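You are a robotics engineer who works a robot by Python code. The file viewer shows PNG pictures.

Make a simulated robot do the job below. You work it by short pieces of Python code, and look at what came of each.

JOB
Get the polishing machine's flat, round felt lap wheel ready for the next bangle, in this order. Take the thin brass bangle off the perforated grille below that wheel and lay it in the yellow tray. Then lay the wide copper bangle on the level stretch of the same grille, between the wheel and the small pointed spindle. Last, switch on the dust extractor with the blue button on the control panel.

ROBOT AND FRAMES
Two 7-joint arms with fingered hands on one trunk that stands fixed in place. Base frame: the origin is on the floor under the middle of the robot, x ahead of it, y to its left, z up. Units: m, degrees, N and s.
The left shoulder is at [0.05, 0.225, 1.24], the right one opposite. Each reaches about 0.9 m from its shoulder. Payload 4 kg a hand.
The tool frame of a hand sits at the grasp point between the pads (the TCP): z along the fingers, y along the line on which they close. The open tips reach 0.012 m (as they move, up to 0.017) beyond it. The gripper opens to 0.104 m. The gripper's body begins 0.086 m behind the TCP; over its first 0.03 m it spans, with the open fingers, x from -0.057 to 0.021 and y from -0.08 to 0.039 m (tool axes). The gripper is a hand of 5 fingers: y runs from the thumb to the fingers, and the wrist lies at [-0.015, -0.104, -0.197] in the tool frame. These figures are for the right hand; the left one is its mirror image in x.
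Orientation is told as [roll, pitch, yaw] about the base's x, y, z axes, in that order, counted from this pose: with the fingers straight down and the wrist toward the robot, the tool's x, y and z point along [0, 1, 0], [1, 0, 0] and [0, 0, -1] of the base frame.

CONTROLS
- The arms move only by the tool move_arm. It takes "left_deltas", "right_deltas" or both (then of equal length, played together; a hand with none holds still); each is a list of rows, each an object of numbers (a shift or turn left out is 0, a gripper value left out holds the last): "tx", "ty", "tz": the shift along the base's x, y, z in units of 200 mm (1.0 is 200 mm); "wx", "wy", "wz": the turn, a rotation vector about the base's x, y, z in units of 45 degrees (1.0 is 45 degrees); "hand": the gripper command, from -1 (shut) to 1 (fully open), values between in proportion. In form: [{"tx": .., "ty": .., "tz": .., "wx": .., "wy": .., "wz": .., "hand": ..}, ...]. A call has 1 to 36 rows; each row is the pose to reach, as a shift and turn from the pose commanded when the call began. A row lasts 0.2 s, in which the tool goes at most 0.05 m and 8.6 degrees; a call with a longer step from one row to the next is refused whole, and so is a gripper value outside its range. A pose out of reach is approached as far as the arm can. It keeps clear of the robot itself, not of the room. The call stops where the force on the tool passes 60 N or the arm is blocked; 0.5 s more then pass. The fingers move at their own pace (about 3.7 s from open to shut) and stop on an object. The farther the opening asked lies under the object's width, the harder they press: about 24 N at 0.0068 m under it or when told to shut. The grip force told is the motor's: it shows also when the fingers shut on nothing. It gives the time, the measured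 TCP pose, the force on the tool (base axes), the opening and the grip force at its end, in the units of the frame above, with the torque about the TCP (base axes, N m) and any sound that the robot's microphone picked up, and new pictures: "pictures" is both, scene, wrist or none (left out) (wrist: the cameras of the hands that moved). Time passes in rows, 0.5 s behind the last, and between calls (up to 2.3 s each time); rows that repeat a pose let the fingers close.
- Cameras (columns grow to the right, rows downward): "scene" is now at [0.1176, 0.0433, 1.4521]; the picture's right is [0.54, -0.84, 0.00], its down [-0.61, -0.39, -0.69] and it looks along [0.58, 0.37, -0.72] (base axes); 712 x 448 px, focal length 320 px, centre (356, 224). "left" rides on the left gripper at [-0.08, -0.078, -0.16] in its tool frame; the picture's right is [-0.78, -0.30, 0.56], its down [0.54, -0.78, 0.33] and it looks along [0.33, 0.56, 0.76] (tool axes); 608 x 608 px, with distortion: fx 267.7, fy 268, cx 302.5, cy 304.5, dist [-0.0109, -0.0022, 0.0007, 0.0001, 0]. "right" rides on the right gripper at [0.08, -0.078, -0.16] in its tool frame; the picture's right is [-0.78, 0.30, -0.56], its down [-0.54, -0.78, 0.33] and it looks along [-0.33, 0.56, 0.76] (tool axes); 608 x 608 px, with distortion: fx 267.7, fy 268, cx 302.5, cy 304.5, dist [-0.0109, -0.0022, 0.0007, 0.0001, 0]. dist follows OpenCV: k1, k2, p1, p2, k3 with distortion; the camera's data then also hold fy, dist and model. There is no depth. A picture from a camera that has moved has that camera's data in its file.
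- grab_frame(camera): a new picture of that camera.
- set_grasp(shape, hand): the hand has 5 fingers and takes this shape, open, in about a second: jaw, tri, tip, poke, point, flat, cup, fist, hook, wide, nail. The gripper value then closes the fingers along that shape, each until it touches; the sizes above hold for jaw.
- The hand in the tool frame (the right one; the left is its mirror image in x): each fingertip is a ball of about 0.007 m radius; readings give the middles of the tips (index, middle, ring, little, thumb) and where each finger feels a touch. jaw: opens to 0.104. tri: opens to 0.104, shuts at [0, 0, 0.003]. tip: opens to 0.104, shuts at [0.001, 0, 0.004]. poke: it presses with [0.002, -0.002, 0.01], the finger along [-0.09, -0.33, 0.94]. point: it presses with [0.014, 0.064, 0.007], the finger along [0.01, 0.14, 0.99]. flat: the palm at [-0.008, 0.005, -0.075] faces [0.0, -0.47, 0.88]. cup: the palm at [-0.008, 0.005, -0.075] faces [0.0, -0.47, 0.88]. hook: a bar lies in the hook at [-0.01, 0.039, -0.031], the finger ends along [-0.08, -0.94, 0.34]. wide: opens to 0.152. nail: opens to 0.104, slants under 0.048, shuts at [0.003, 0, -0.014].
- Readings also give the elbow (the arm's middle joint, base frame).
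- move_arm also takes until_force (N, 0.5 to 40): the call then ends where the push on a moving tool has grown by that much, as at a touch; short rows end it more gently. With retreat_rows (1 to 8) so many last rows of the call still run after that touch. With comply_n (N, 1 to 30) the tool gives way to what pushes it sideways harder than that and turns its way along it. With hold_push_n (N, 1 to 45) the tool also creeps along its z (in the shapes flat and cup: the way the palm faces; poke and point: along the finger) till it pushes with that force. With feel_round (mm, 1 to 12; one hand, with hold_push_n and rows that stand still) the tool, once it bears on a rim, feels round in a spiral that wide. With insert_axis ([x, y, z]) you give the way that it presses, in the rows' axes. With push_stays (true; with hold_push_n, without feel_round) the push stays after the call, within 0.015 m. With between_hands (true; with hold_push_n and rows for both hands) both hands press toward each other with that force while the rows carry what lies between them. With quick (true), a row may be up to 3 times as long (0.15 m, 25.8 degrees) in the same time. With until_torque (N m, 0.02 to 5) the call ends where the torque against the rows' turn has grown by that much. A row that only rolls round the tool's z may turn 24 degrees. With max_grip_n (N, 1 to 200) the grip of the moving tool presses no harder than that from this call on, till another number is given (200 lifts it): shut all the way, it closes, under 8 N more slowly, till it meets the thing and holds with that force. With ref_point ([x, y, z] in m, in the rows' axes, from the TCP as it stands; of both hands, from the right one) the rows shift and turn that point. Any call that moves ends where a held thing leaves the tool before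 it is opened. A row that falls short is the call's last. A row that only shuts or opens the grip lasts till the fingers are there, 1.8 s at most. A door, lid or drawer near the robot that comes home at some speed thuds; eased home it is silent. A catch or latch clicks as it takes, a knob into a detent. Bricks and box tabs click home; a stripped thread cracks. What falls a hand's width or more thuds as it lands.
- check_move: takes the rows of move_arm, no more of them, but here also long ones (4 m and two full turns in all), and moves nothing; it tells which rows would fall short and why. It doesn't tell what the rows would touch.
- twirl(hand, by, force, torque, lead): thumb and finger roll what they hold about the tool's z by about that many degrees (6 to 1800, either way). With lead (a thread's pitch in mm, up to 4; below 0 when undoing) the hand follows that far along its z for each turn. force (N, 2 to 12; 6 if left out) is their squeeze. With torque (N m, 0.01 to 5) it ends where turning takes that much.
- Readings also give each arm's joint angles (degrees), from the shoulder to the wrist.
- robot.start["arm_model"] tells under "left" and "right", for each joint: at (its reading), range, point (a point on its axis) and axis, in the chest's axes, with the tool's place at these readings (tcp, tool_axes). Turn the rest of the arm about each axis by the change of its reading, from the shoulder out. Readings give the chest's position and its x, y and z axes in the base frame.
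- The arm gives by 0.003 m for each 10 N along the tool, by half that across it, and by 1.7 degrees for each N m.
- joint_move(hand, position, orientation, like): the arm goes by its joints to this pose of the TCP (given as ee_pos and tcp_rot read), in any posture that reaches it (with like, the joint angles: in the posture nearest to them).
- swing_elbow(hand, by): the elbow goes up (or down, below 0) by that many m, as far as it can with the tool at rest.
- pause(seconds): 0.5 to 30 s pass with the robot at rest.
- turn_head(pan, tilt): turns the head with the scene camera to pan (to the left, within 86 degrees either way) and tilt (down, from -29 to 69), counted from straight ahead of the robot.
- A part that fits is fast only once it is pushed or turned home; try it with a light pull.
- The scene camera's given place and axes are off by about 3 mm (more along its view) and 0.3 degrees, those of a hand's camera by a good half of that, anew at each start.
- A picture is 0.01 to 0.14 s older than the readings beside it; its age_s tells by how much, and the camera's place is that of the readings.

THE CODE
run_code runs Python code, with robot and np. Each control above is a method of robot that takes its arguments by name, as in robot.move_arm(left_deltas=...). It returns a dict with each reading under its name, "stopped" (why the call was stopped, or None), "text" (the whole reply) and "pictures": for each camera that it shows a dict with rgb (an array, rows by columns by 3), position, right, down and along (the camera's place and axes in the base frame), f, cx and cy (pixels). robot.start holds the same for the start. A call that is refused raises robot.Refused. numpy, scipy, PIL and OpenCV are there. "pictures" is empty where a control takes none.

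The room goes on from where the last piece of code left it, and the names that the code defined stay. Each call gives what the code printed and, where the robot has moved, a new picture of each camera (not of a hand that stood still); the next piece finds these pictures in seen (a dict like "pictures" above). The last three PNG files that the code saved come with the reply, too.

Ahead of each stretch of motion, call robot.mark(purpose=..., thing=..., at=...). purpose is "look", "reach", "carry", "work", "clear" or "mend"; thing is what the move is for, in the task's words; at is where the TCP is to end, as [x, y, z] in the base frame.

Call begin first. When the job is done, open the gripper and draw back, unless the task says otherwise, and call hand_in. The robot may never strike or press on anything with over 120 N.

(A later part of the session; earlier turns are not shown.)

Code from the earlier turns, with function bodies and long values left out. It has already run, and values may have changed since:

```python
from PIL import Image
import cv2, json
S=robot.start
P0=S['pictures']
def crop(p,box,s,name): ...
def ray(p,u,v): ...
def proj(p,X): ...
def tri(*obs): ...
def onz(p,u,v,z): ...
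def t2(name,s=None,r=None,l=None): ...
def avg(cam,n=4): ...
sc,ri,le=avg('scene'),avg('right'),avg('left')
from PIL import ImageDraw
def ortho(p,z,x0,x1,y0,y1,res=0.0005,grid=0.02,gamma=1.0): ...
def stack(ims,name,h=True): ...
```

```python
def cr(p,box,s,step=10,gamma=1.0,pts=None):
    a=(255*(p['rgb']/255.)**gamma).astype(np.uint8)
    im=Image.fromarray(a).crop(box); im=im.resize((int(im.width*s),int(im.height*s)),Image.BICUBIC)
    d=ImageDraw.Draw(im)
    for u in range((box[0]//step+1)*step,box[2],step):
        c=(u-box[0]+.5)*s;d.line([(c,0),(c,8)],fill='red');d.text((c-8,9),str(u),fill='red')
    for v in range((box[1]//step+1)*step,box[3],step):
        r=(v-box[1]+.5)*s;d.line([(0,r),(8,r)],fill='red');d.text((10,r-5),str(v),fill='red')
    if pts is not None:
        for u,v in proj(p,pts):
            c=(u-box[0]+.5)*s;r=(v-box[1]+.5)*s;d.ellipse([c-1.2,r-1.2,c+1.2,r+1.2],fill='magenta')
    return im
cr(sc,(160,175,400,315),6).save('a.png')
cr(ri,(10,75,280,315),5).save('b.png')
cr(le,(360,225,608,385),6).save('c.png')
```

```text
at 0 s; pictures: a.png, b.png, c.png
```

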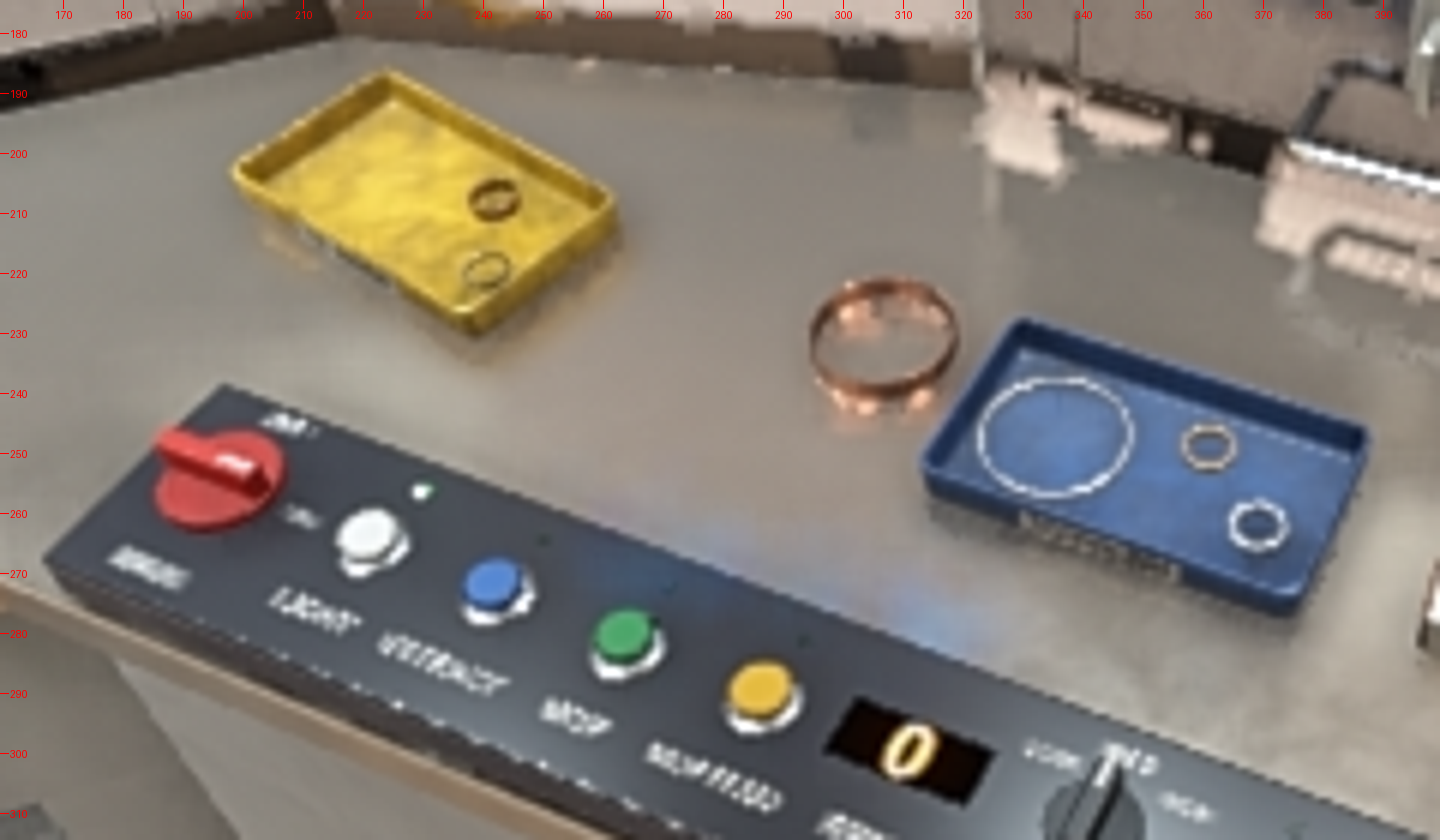

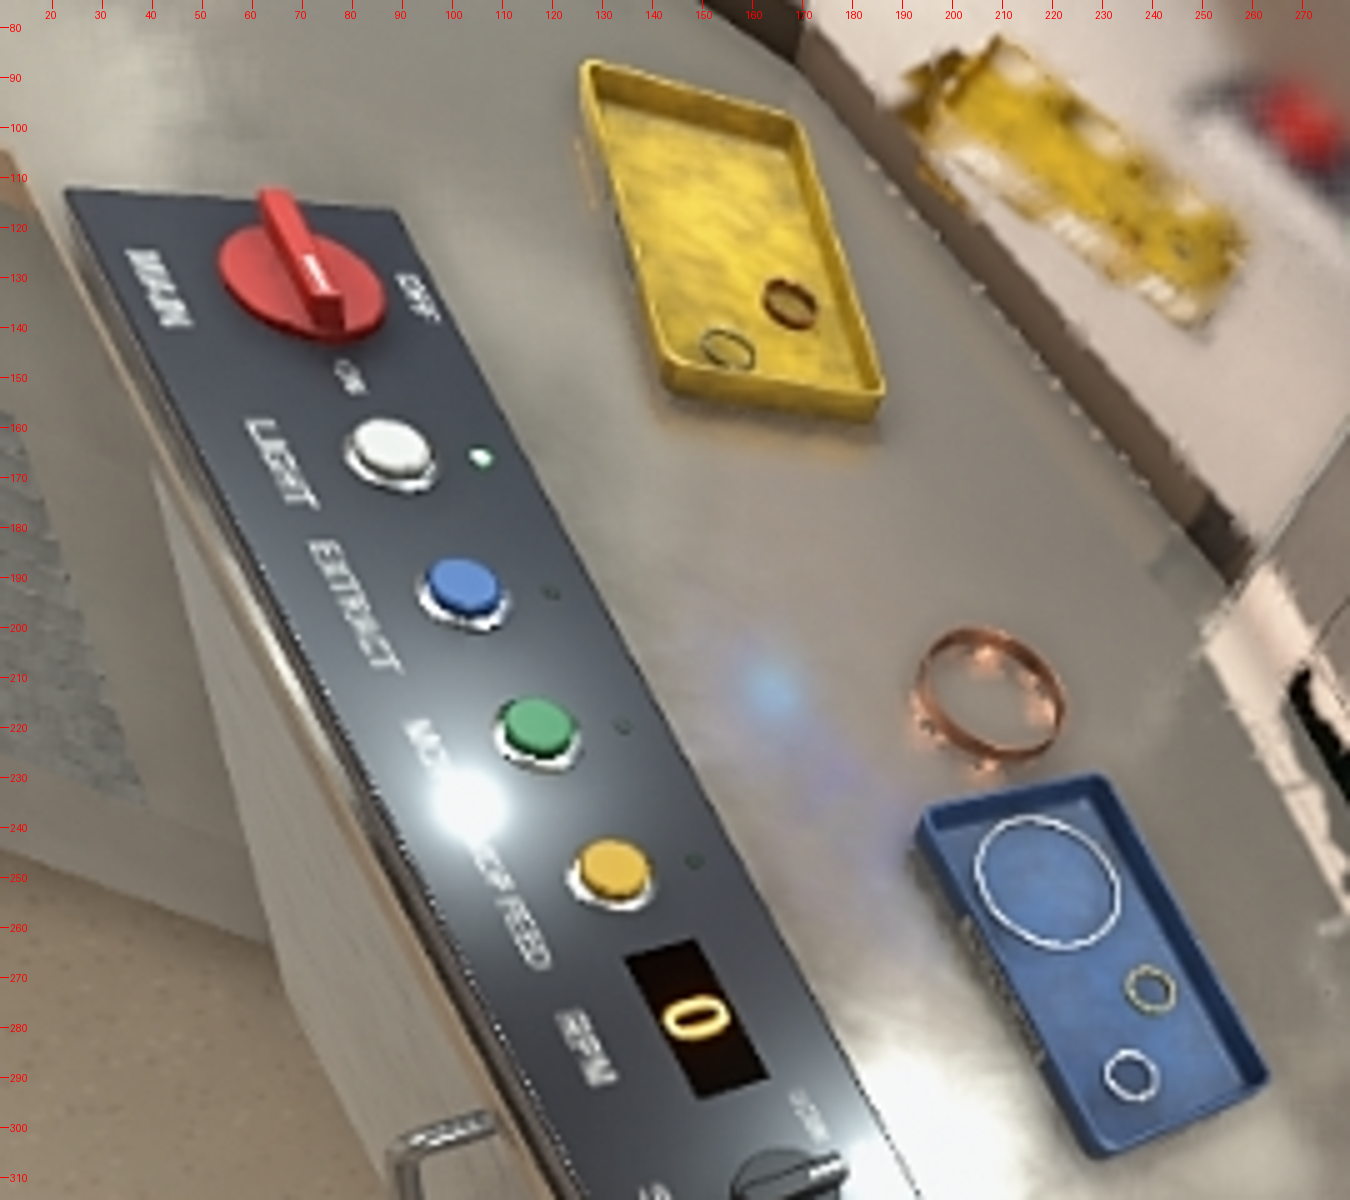

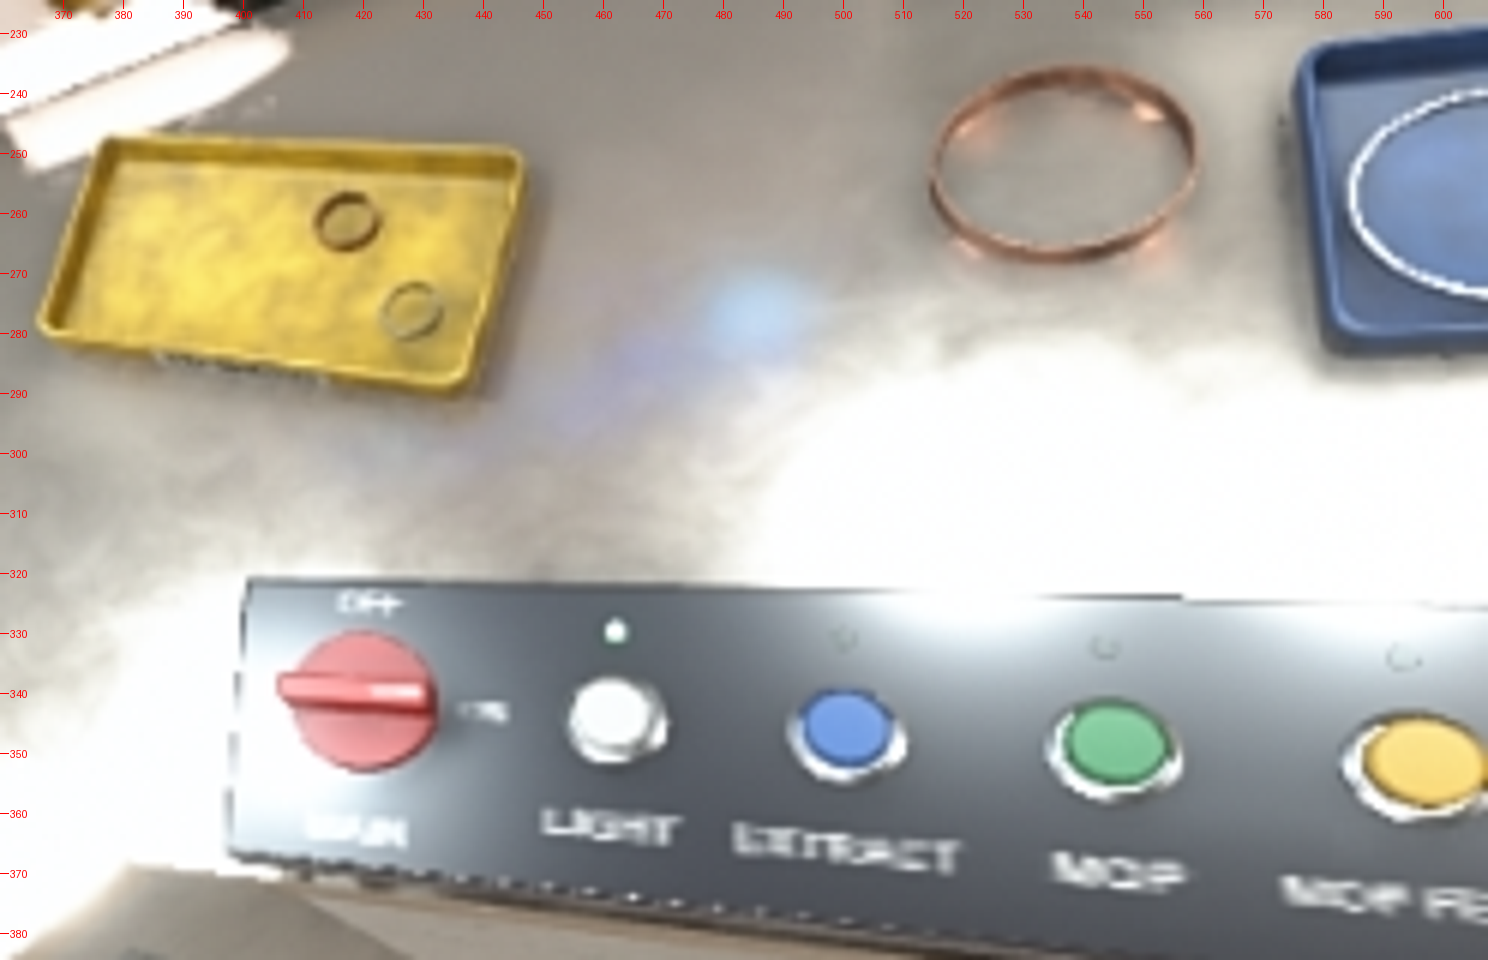

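```python
from scipy.spatial.transform import Rotation as Rot
from scipy.optimize import least_squares
def px(box,s,q): return (box[0]+q[0]/s-.5,box[1]+q[1]/s-.5)
Sx=lambda *q:('scene',sc,*px((160,175),6,q)); Rx=lambda *q:('right',ri,*px((10,75),5,q)); Lx=lambda *q:('left',le,*px((360,225),6,q))
S2=lambda *q:('scene',sc,*px((0,0),2,q)); R2=lambda *q:('right',ri,*px((0,0),2,q)); L2=lambda *q:('left',le,*px((0,0),2,q))
S7=lambda *q:('scene',sc,*px((300,20),7,q)); R6=lambda *q:('right',ri,*px((280,50),6,q)); L8=lambda *q:('left',le,*px((488,0),8,q))
OB={
'led':[Sx(422,491),Rx(481,457),Lx(616,631)],
'led2':[Sx(544,539),Rx(551,593),Lx(845,638)],
'led3':[Sx(670,588),Rx(623,727),Lx(1105,647)],
'led4':[Sx(803,640),Rx(694,861),Lx(1403,657)],
'blue':[Sx(493,581),Rx(464,584),Lx(847,727)],
'green':[Sx(623,633),Rx(538,725),Lx(1116,741)],
'yellow':[Sx(760,686),Rx(614,867),Lx(1424,759)],
'pBL':[Sx(225,383),Rx(397,211),Lx(247,577)],
'pFL':[Sx(43,558),Rx(65,188),Lx(227,853)],
'ring1':[Sx(494,199),Rx(790,304),Lx(347,221)],
'ring2':[Sx(486,270),Rx(728,350),Lx(412,311)],
'copper':[Sx(884,338),Rx(991,694),Lx(1065,164)],
'gcorner':[S7(127,768),R6(104,505),L8(182,800)],
'bring1':[Sx(1209,447),Rx(1151,989)],
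'bring2':[Sx(1258,525),Rx(1131,1075)],
'zero':[Sx(910,751),Rx(696,1018)],
'stop':[S2(938,709),R2(481,881)],
'pFR':[S2(966,806),R2(436,971)],
'drawer':[S7(266,864),R6(143,685),L8(535,795)],
'spbase':[S7(1098,568),R6(876,1076)],
'wheel':[S7(303,350),R6(530,322)],
}
CAL={k:np.zeros(6) for k in('scene','right','left')}
def cal(name,p,c=None):
    c=CAL[name] if c is None else c
    R=np.stack([p['right'],p['down'],p['along']],1)
    R2_=R@Rot.from_rotvec(c[:3]).as_matrix()
    q=dict(p);q['position']=np.array(p['position'])+R@c[3:];q['right'],q['down'],q['along']=R2_.T
    return q
def bundle(OB,fixed={},pr=True):
    names=[n for n in OB if n not in fixed];cams=['scene','right','left']
    x0=np.concatenate([np.zeros(18)]+[tri(*[(p,u,v) for c,p,u,v in OB[n]])[0] for n in names])
    sig=np.concatenate([[np.radians(.3)]*3,[.003,.003,.005],[np.radians(.2)]*3,[.002,.002,.003],[np.radians(.2)]*3,[.002,.002,.003]])
    def f(x):
        r=[x[:18]/sig]
        for n in OB:
            X=fixed[n] if n in fixed else x[18+3*names.index(n):][:3]
            for c,p,u,v in OB[n]:
                r.append((proj(cal(c,p,x[6*cams.index(c):][:6]),X)[0]-[u,v])/0.35)
        return np.concatenate(r)
    s=least_squares(f,x0,x_scale=0.002,loss='soft_l1',f_scale=2)
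    C=np.sqrt(np.diag(np.linalg.inv(s.jac.T@s.jac)))
    for i,c in enumerate(cams): CAL[c]=s.x[6*i:6*i+6];print(c,np.degrees(CAL[c][:3]).round(2),CAL[c][3:].round(4))
    PT={n:s.x[18+3*i:][:3] for i,n in enumerate(names)}
    for i,n in enumerate(names):
        if pr: print(n,PT[n].round(4),C[18+3*i:][:3].round(4),[float(np.linalg.norm(proj(cal(c,p),PT[n])[0]-[u,v]).round(1)) for c,p,u,v in OB[n]])
    return PT
PT=bundle(OB)
```

```text
scene [ 0.26 -0.07  0.06] [ 0.0004 -0.0013  0.0023]
right [-0.14  0.03 -0.02] [-0.0003  0.0005  0.0012]
left [-0.04  0.    0.01] [-0.0006  0.0004 -0.0013]
led [0.3606 0.5655 0.8361] [0.0025 0.0037 0.0063] [0.2, 0.1, 0.1]
led2 [0.3705 0.5061 0.835 ] [0.0026 0.0032 0.0062] [0.1, 0.2, 0.1]
led3 [0.3802 0.4471 0.835 ] [0.0026 0.0028 0.0062] [0.3, 0.2, 0.0]
led4 [0.3897 0.3881 0.8353] [0.0026 0.0024 0.0062] [0.1, 0.1, 0.0]
blue [0.3418 0.5015 0.8439] [0.0024 0.0031 0.0061] [0.1, 0.1, 0.0]
green [0.3516 0.4425 0.8438] [0.0024 0.0027 0.006 ] [0.1, 0.2, 0.2]
yellow [0.3616 0.3837 0.8435] [0.0024 0.0024 0.006 ] [0.2, 0.1, 0.1]
pBL [0.3578 0.6861 0.8323] [0.0027 0.005  0.0068] [0.3, 0.2, 0.0]
pFL [0.2579 0.668  0.8343] [0.0022 0.0047 0.0066] [0.3, 0.3, 0.1]
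ring1 [0.51   0.6872 0.8193] [0.004  0.0052 0.0072] [0.1, 0.1, 0.1]
ring2 [0.4747 0.6559 0.8172] [0.0036 0.0048 0.007 ] [0.2, 0.1, 0.1]
copper [0.5397 0.4725 0.8191] [0.004  0.0031 0.0067] [0.2, 0.2, 0.1]
gcorner [0.7049 0.5398 1.0198] [0.0051 0.0034 0.0046] [0.3, 0.3, 0.0]
bring1 [0.5655 0.3164 0.8176] [0.0079 0.005  0.0127] [0.1, 0.1]
bring2 [0.539  0.2763 0.8208] [0.0067 0.0039 0.0114] [0.1, 0.1]
zero [0.3743 0.3252 0.8339] [0.0029 0.0032 0.008 ] [0.1, 0.1]
stop [ 4.242e-01 -4.000e-04  8.709e-01] [0.0034 0.0031 0.0069] [0.4, 0.4]
pFR [ 0.3773 -0.0537  0.8305] [0.0029 0.0037 0.0072] [0.5, 0.4]
drawer [0.7139 0.4839 0.9943] [0.0052 0.0031 0.0048] [0.2, 0.4, 0.1]
spbase [0.8604 0.2401 1.1115] [0.02   0.0051 0.0088] [0.0, 0.0]
wheel [0.832  0.5424 1.1307] [0.0161 0.0116 0.0072] [0.0, 0.0]
at 0 s; pictures: none, as the robot has not moved
```

```python
R0=np.array([[0,1,0],[1,0,0],[0,0,-1.]]).T
def RR(rpy): return Rot.from_euler('xyz',rpy,degrees=True)
MY=np.radians(9.4);D=np.array([np.cos(MY),np.sin(MY),0]);L=np.array([-np.sin(MY),np.cos(MY),0]);Z=np.array([0,0,1.])
def M(d,l,z): return d*D+l*L+z*Z
def toM(X): X=np.array(X);return np.stack([X@D,X@L,X@Z],-1).round(4)
last=dict(robot.start)
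def G(w): return float(np.clip(2*w/0.104-1,-1,1))
def row(dp,rv,g=None):
    r=dict(zip(('tx','ty','tz'),map(float,np.array(dp)/0.2)));r.update(zip(('wx','wy','wz'),map(float,np.degrees(rv)/45)))
    if g is not None:r['hand']=float(g)
    return r
def path(wps,step=0.04,astep=7.0,g=None,blend=0.03,minrows=2):
    """smooth rows through waypoints [(pos,rpy)], corners rounded"""
    p0=np.array(last['left_ee_pos']);r0=RR(last['left_tcp_rot'])
    Q=np.array([np.zeros(6)]+[np.r_[np.array(p)-p0,(RR(r)*r0.inv()).as_rotvec()] for p,r in wps])
    dq=np.diff(Q,axis=0);s=np.r_[0,np.cumsum(np.maximum(np.linalg.norm(dq[:,:3],axis=1),np.degrees(np.linalg.norm(dq[:,3:],axis=1))/astep*step))]
    ss=np.linspace(0,s[-1],600);F=np.stack([np.interp(ss,s,Q[:,i]) for i in range(6)],1)
    k=min(int(blend/ss[1]),250)
    if k>0 and len(wps)>1:
        E=np.r_[2*F[0]-F[k:0:-1],F,2*F[-1]-F[-2:-k-2:-1]];w=np.ones(2*k+1)/(2*k+1)
        F=np.stack([np.convolve(E[:,i],w,'valid') for i in range(6)],1)
    n=minrows
    while True:
        v=np.minimum(1,np.minimum(np.arange(1,n+1),np.arange(n,0,-1))/2.5)
        if v.sum()*step>=s[-1]:break
        n+=1
    u=np.cumsum(v)/v.sum()*s[-1]
    Fq=np.stack([np.interp(u,ss,F[:,i]) for i in range(6)],1)
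    return [row(q[:3],q[3:],g) for q in Fq]
def Rtool(r=None): return RR((r or last)['left_tcp_rot']).as_matrix()@R0
def tips(r=None):
    r=r or last;return np.array(r['left_ee_pos'])+np.array(r['left_fingertips'])@Rtool(r).T
def rep(r):
    global last
    last=r
    print('\n'.join(l for l in r['text'].split('\n') if not l.startswith(('right_','chest','head'))));print('stopped',r['stopped']);return r
def go(rows,**k): return rep(robot.move_arm(left_deltas=rows,**k))
def chk(wps):
    p0=np.array(last['left_ee_pos']);r0=RR(last['left_tcp_rot'])
    print(robot.check_move(left_deltas=[row(np.array(p)-p0,(RR(r)*r0.inv()).as_rotvec()) for p,r in wps])['text'])
for n in PT: print(n,toM(PT[n]))
chk([(M(.72,.27,1.09),[0,0,45]),(M(.807,.277,1.05),[0,0,48]),(M(.807,.277,1.01),[0,0,48]),(M(.807,.277,1.06),[0,0,48]),(M(.62,.35,1.05),[0,0,48]),([.47,.72,.81],[0,0,60]),([.47,.72,.9],[0,0,60]),([.51,.47,.815],[0,0,15]),(M(.65,.25,1.06),[0,0,10]),(M(.81,.235,1.015),[0,0,10]),(M(.65,.25,1.06),[0,0,10]),([.342,.50,.85],[0,0,20])])
# model overlay
def circ(c,r,n=36,ax=(D,L)): a=np.linspace(0,2*np.pi,n,endpoint=False);return np.array(c)+r*(np.outer(np.cos(a),ax[0])+np.outer(np.sin(a),ax[1]))
riC,leC,scC=cal('right',ri),cal('left',le),cal('scene',sc)
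for n,q in dict(wallcorner=(462,806),wallbend=(690,1235),leftwall=(200,455),leftwall2=(510,495),back=(590,660),edgeR=(530,1240)).items():
    print(n,toM(onz(riC,*px((280,50),6,q),1.018)))
print('bob',toM(tri((scC,*px((300,20),7,(1085,455))),(riC,*px((0,0),2,(884,428))))[0]))
print('sptip',toM(tri((scC,*px((300,20),7,(1045,668))),(riC,*px((280,50),6,(788,1112))))[0]))
stack([ortho(p,1.0195,0.70,0.86,0.36,0.56,res=0.0003,gamma=0.7) for p in (riC,leC)],'a.png')
cr(ri,(390,90,608,300),5).save('b.png');cr(sc,(420,0,600,130),6).save('c.png')
```

```text
led [0.4481 0.499  0.8361]
led2 [0.4482 0.4388 0.835 ]
led3 [0.4482 0.379  0.835 ]
led4 [0.4478 0.3193 0.8353]
blue [0.4191 0.439  0.8439]
green [0.4192 0.3791 0.8438]
yellow [0.4194 0.3195 0.8435]
pBL [0.465  0.6184 0.8323]
pFL [0.3636 0.6169 0.8343]
ring1 [0.6154 0.5947 0.8193]
ring2 [0.5755 0.5696 0.8172]
copper [0.6096 0.378  0.8191]
gcorner [0.7836 0.4174 1.0198]
bring1 [0.6096 0.2198 0.8176]
bring2 [0.5769 0.1845 0.8208]
zero [0.4224 0.2597 0.8339]
stop [ 0.4184 -0.0697  0.8709]
pFR [ 0.3635 -0.1146  0.8305]
drawer [0.7833 0.3608 0.9943]
spbase [0.8881 0.0963 1.1115]
wheel [0.9095 0.3993 1.1307]
every row is in reach
left fingertips at the last pose, as now bent (base frame): [[0.399, 0.514, 0.846], [0.394, 0.531, 0.845], [0.389, 0.547, 0.849], [0.381, 0.56, 0.868], [0.287, 0.48, 0.847]]
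wallcorner [0.9031 0.281  1.018 ]
wallbend [0.8912 0.0803 1.018 ]
leftwall [0.8615 0.4479 1.018 ]
leftwall2 [1.0976 0.4471 1.018 ]
back [1.0817 0.3512 1.018 ]
edgeR [0.7899 0.1056 1.018 ]
bob [0.8169 0.1011 1.1758]
sptip [0.8022 0.097  1.1162]
at 0 s; pictures: scene, a.png, b.png, c.png
```

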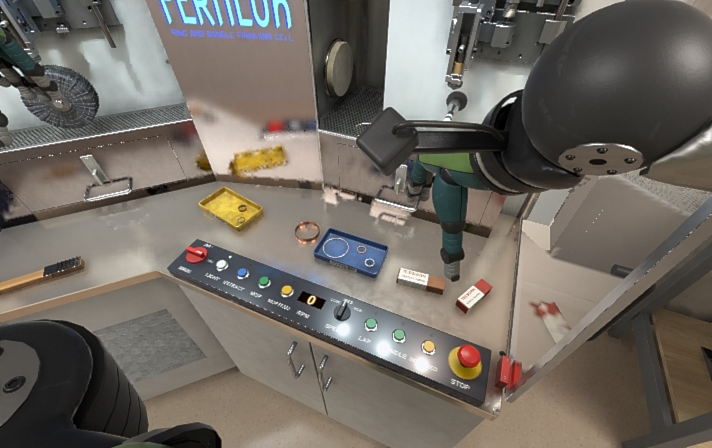

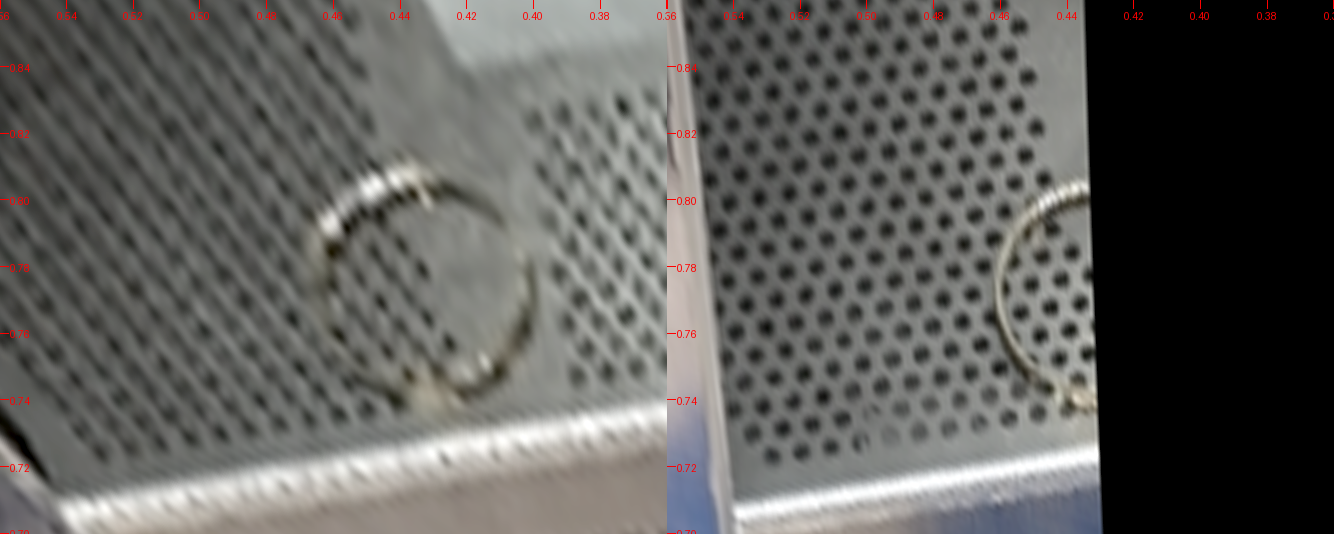

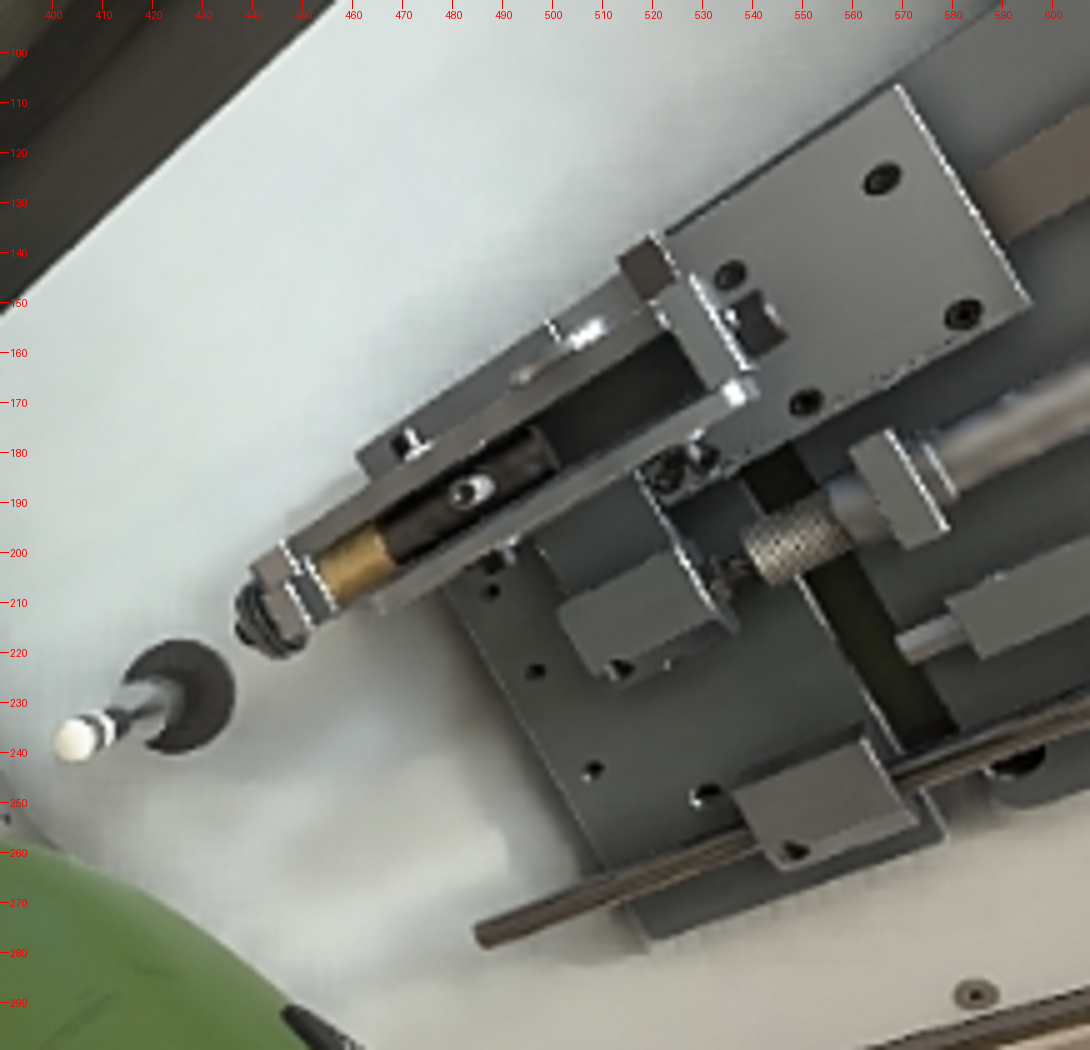

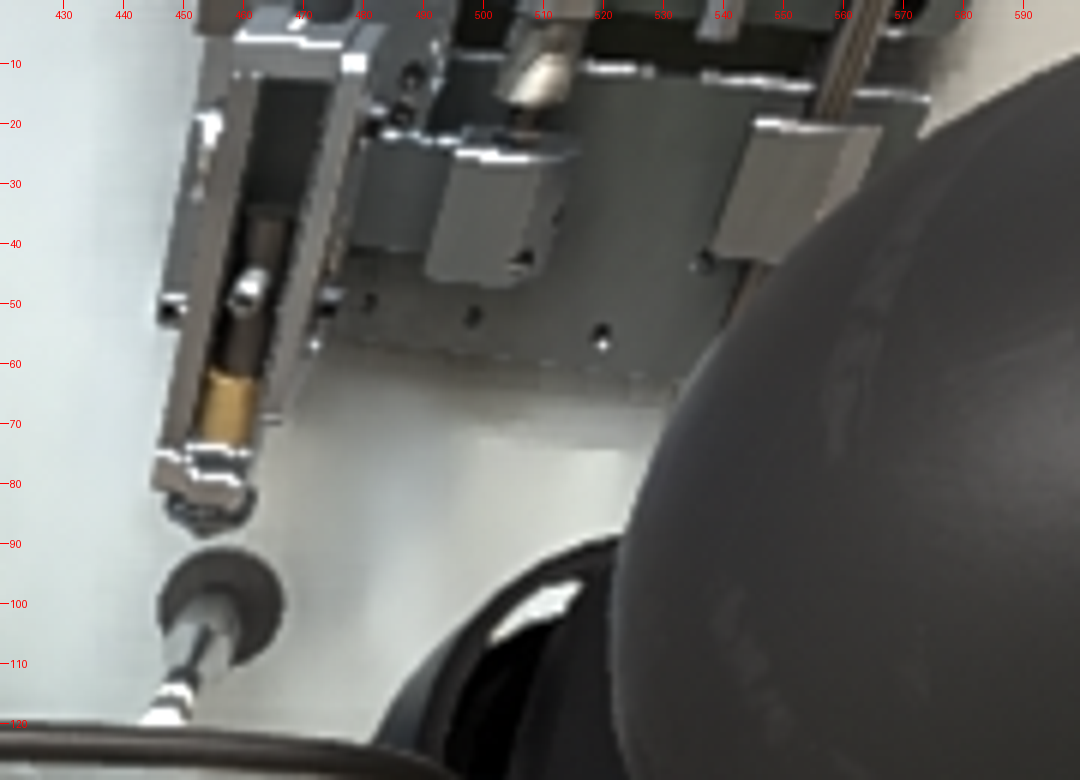

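```python
robot.mark(purpose='reach',thing='thin brass bangle',at=M(.806,.279,1.024).tolist())
rep(robot.set_grasp(shape='nail',hand='left'))
rows=path([(M(.72,.27,1.09),[0,0,42.8])],g=G(0.016),step=0.038)
print(len(rows))
r=go(rows)
le1,ri1,sc1=avg('left',3),avg('right',3),avg('scene',3)
cr(le1,(0,0,608,608),2,50).save('a.png');cr(ri1,(150,0,500,330),4,20).save('b.png')
```

```text
clock: 0.9
left_ee_pos: [0.2191, 0.6006, 1.2604]
left_tcp_rot: [0.0, -0.1, 42.8]
left_wrist_force: [0.0, -0.4, 0.8]
left_moment: [-0.03, -0.02, 0.02]
left_opening: 0.1031
left_grip_force: 0.1
left_shape: nail
left_fingertips: [[-0.0002, 0.0573, 0.0032], [0.0083, -0.0041, -0.0426], [0.025, -0.008, -0.0499], [0.037, -0.0094, -0.0561], [-0.0001, -0.0594, 0.002]]
left_joint angles: [80.2, 128.3, -45.3, 116.7, 91.6, -89.3, 34.3]
left_elbow: [-0.1513, 0.5083, 1.2883]
stopped None
16
clock: 4.6
left_ee_pos: [0.6689, 0.3839, 1.0882]
left_tcp_rot: [0.1, 0.0, 42.8]
left_wrist_force: [-0.5, -0.1, -0.2]
left_moment: [-0.01, 0.01, 0.01]
left_opening: 0.0159
left_grip_force: 0.0
left_shape: nail
left_fingertips: [[-0.0028, 0.0154, -0.0146], [0.0089, -0.0039, -0.0474], [0.0256, -0.0072, -0.0554], [0.0371, -0.0083, -0.0619], [-0.0022, -0.015, -0.015]]
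left_joint angles: [71.6, 43.7, -51.6, 80.7, 36.4, -97.3, 62.4]
left_elbow: [0.3041, 0.4542, 1.1711]
left joints allow a turn about the tool's z of: [120.0, -80.0]
stopped None
at 5 s; pictures: scene, left, a.png, b.png
```

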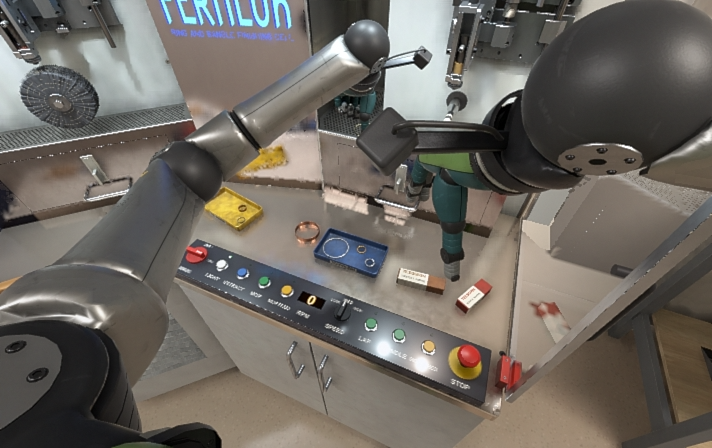

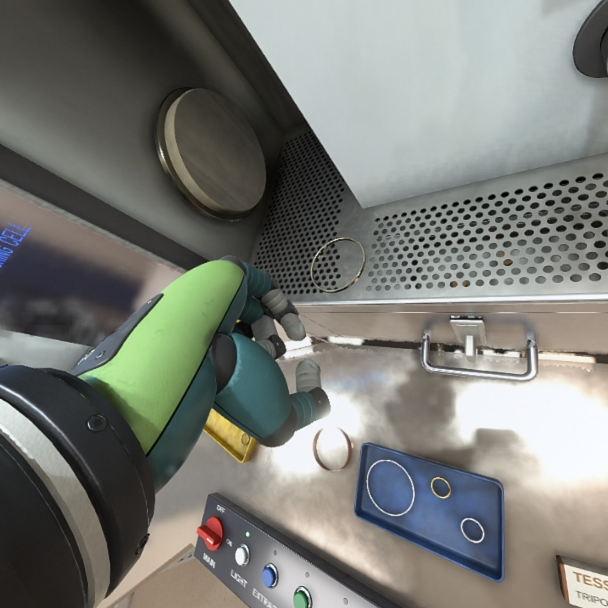

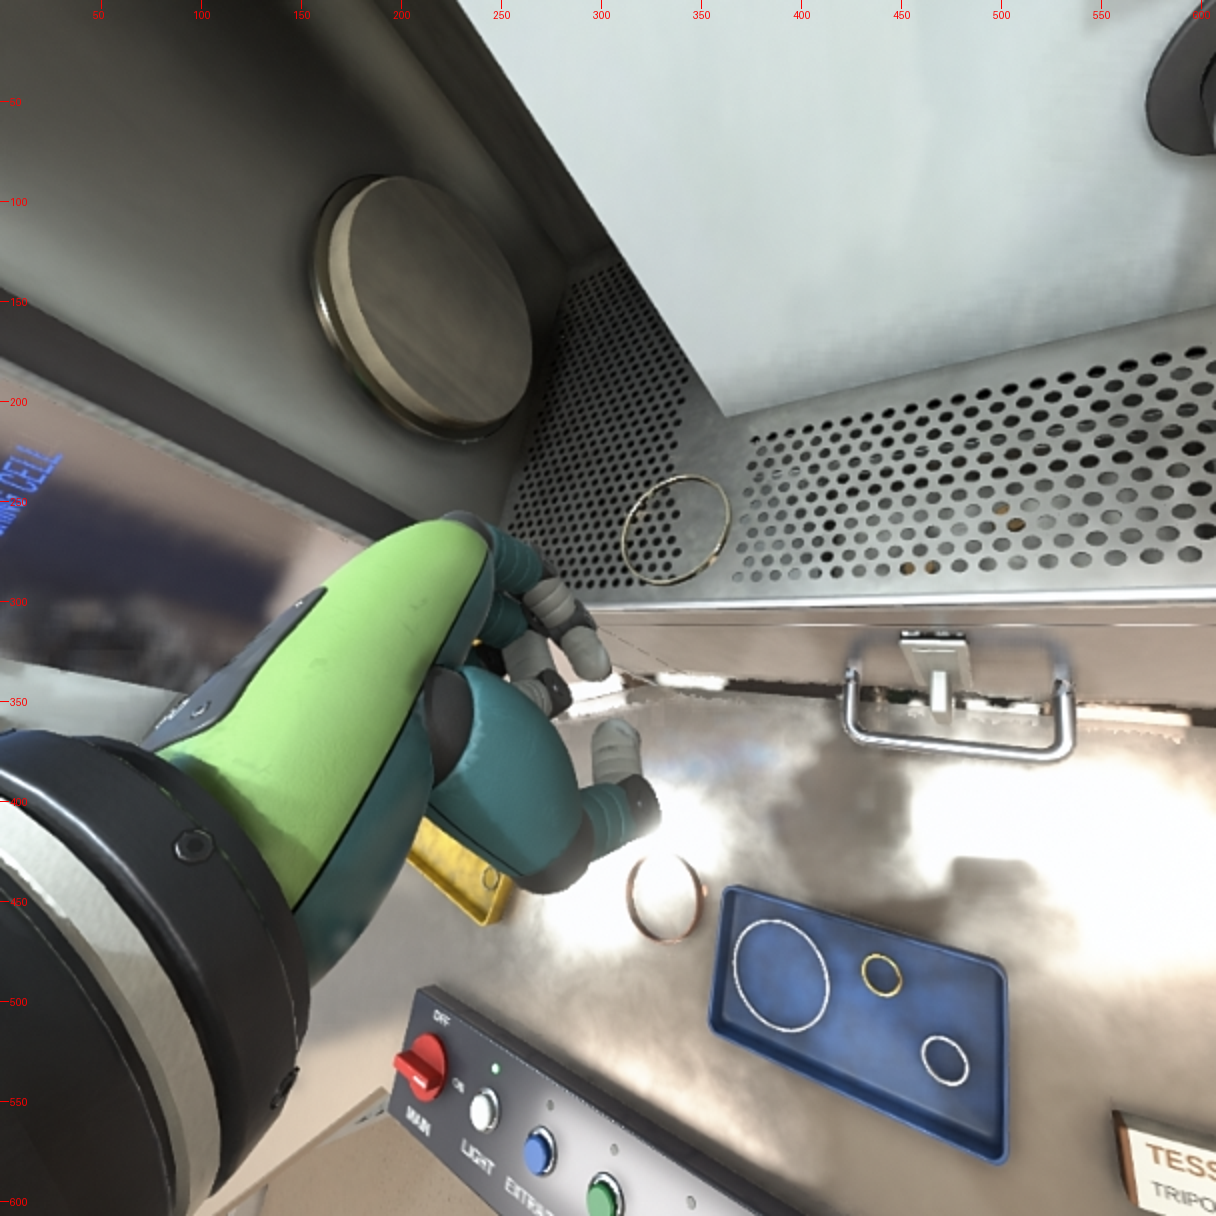

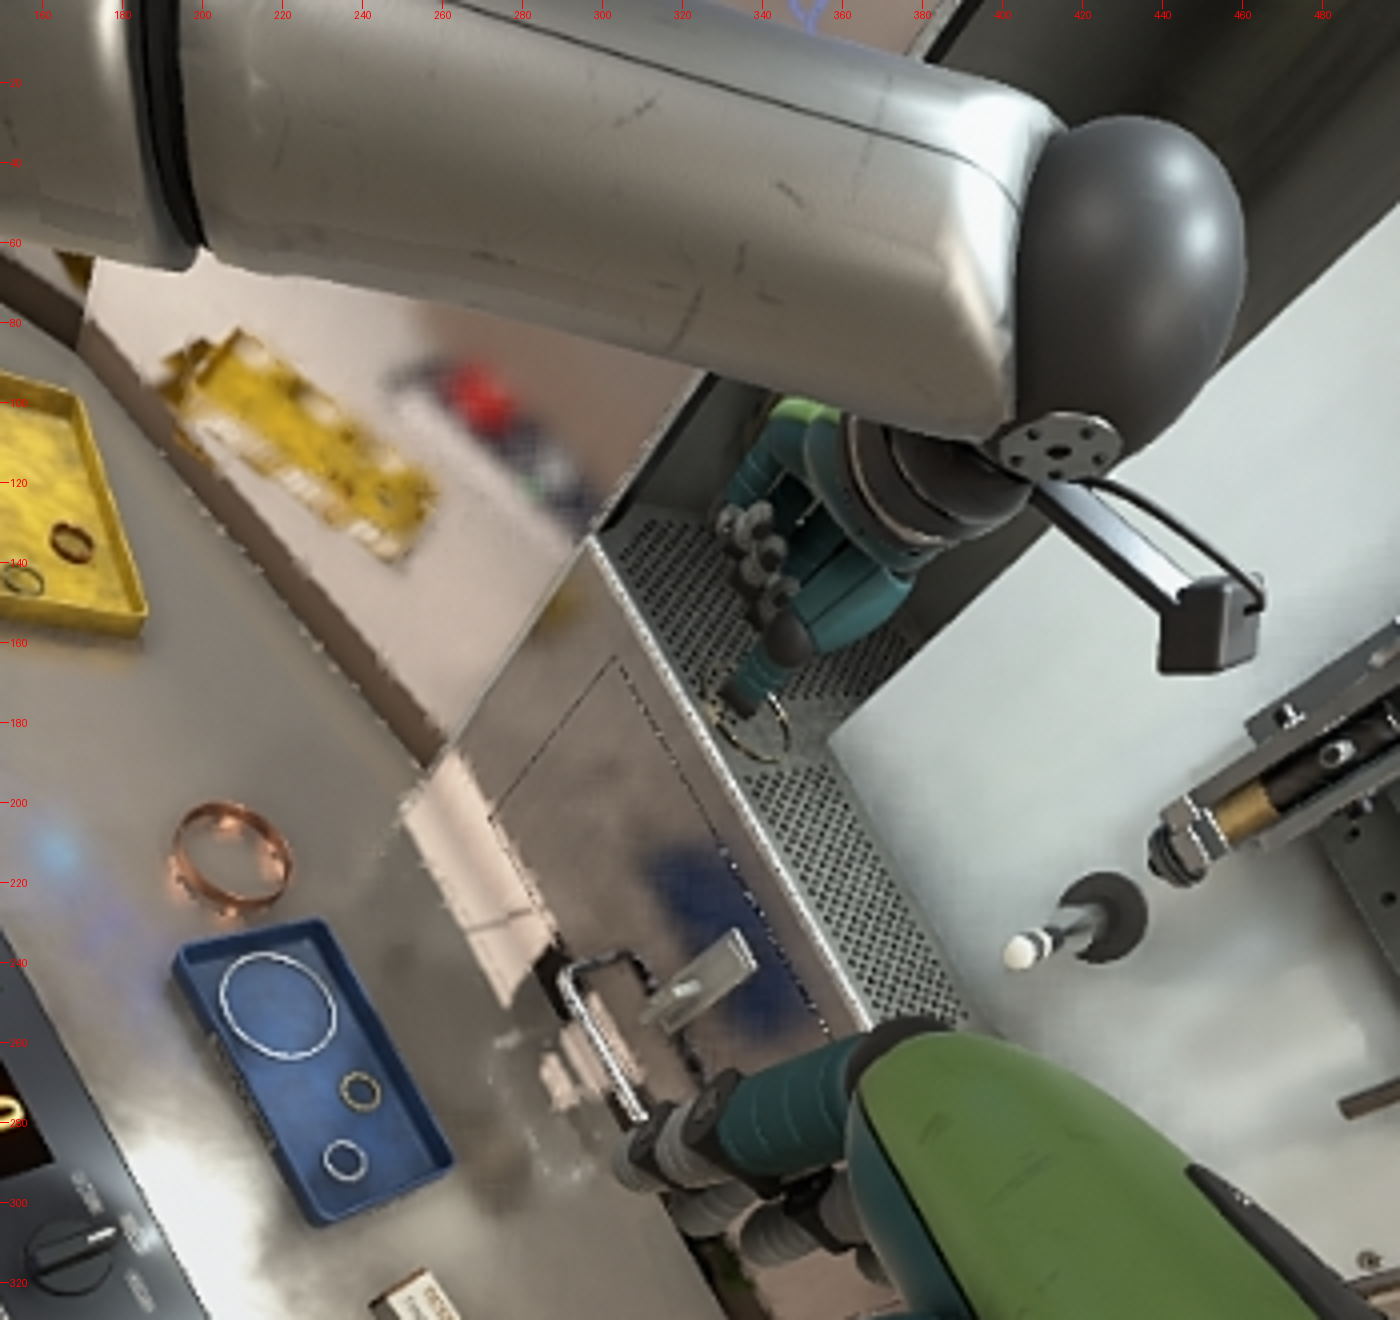

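```python
cr(le1,(280,190,440,330),8,10,pts=tips()).save('a.png');cr(le1,(190,410,510,608),5,20).save('b.png');cr(ri,(315,155,385,215),14,5,gamma=.8).save('c.png')
print(robot.grab_frame(camera='left')['text'])
```

```text
taken
at 5 s; pictures: a.png, b.png, c.png
```

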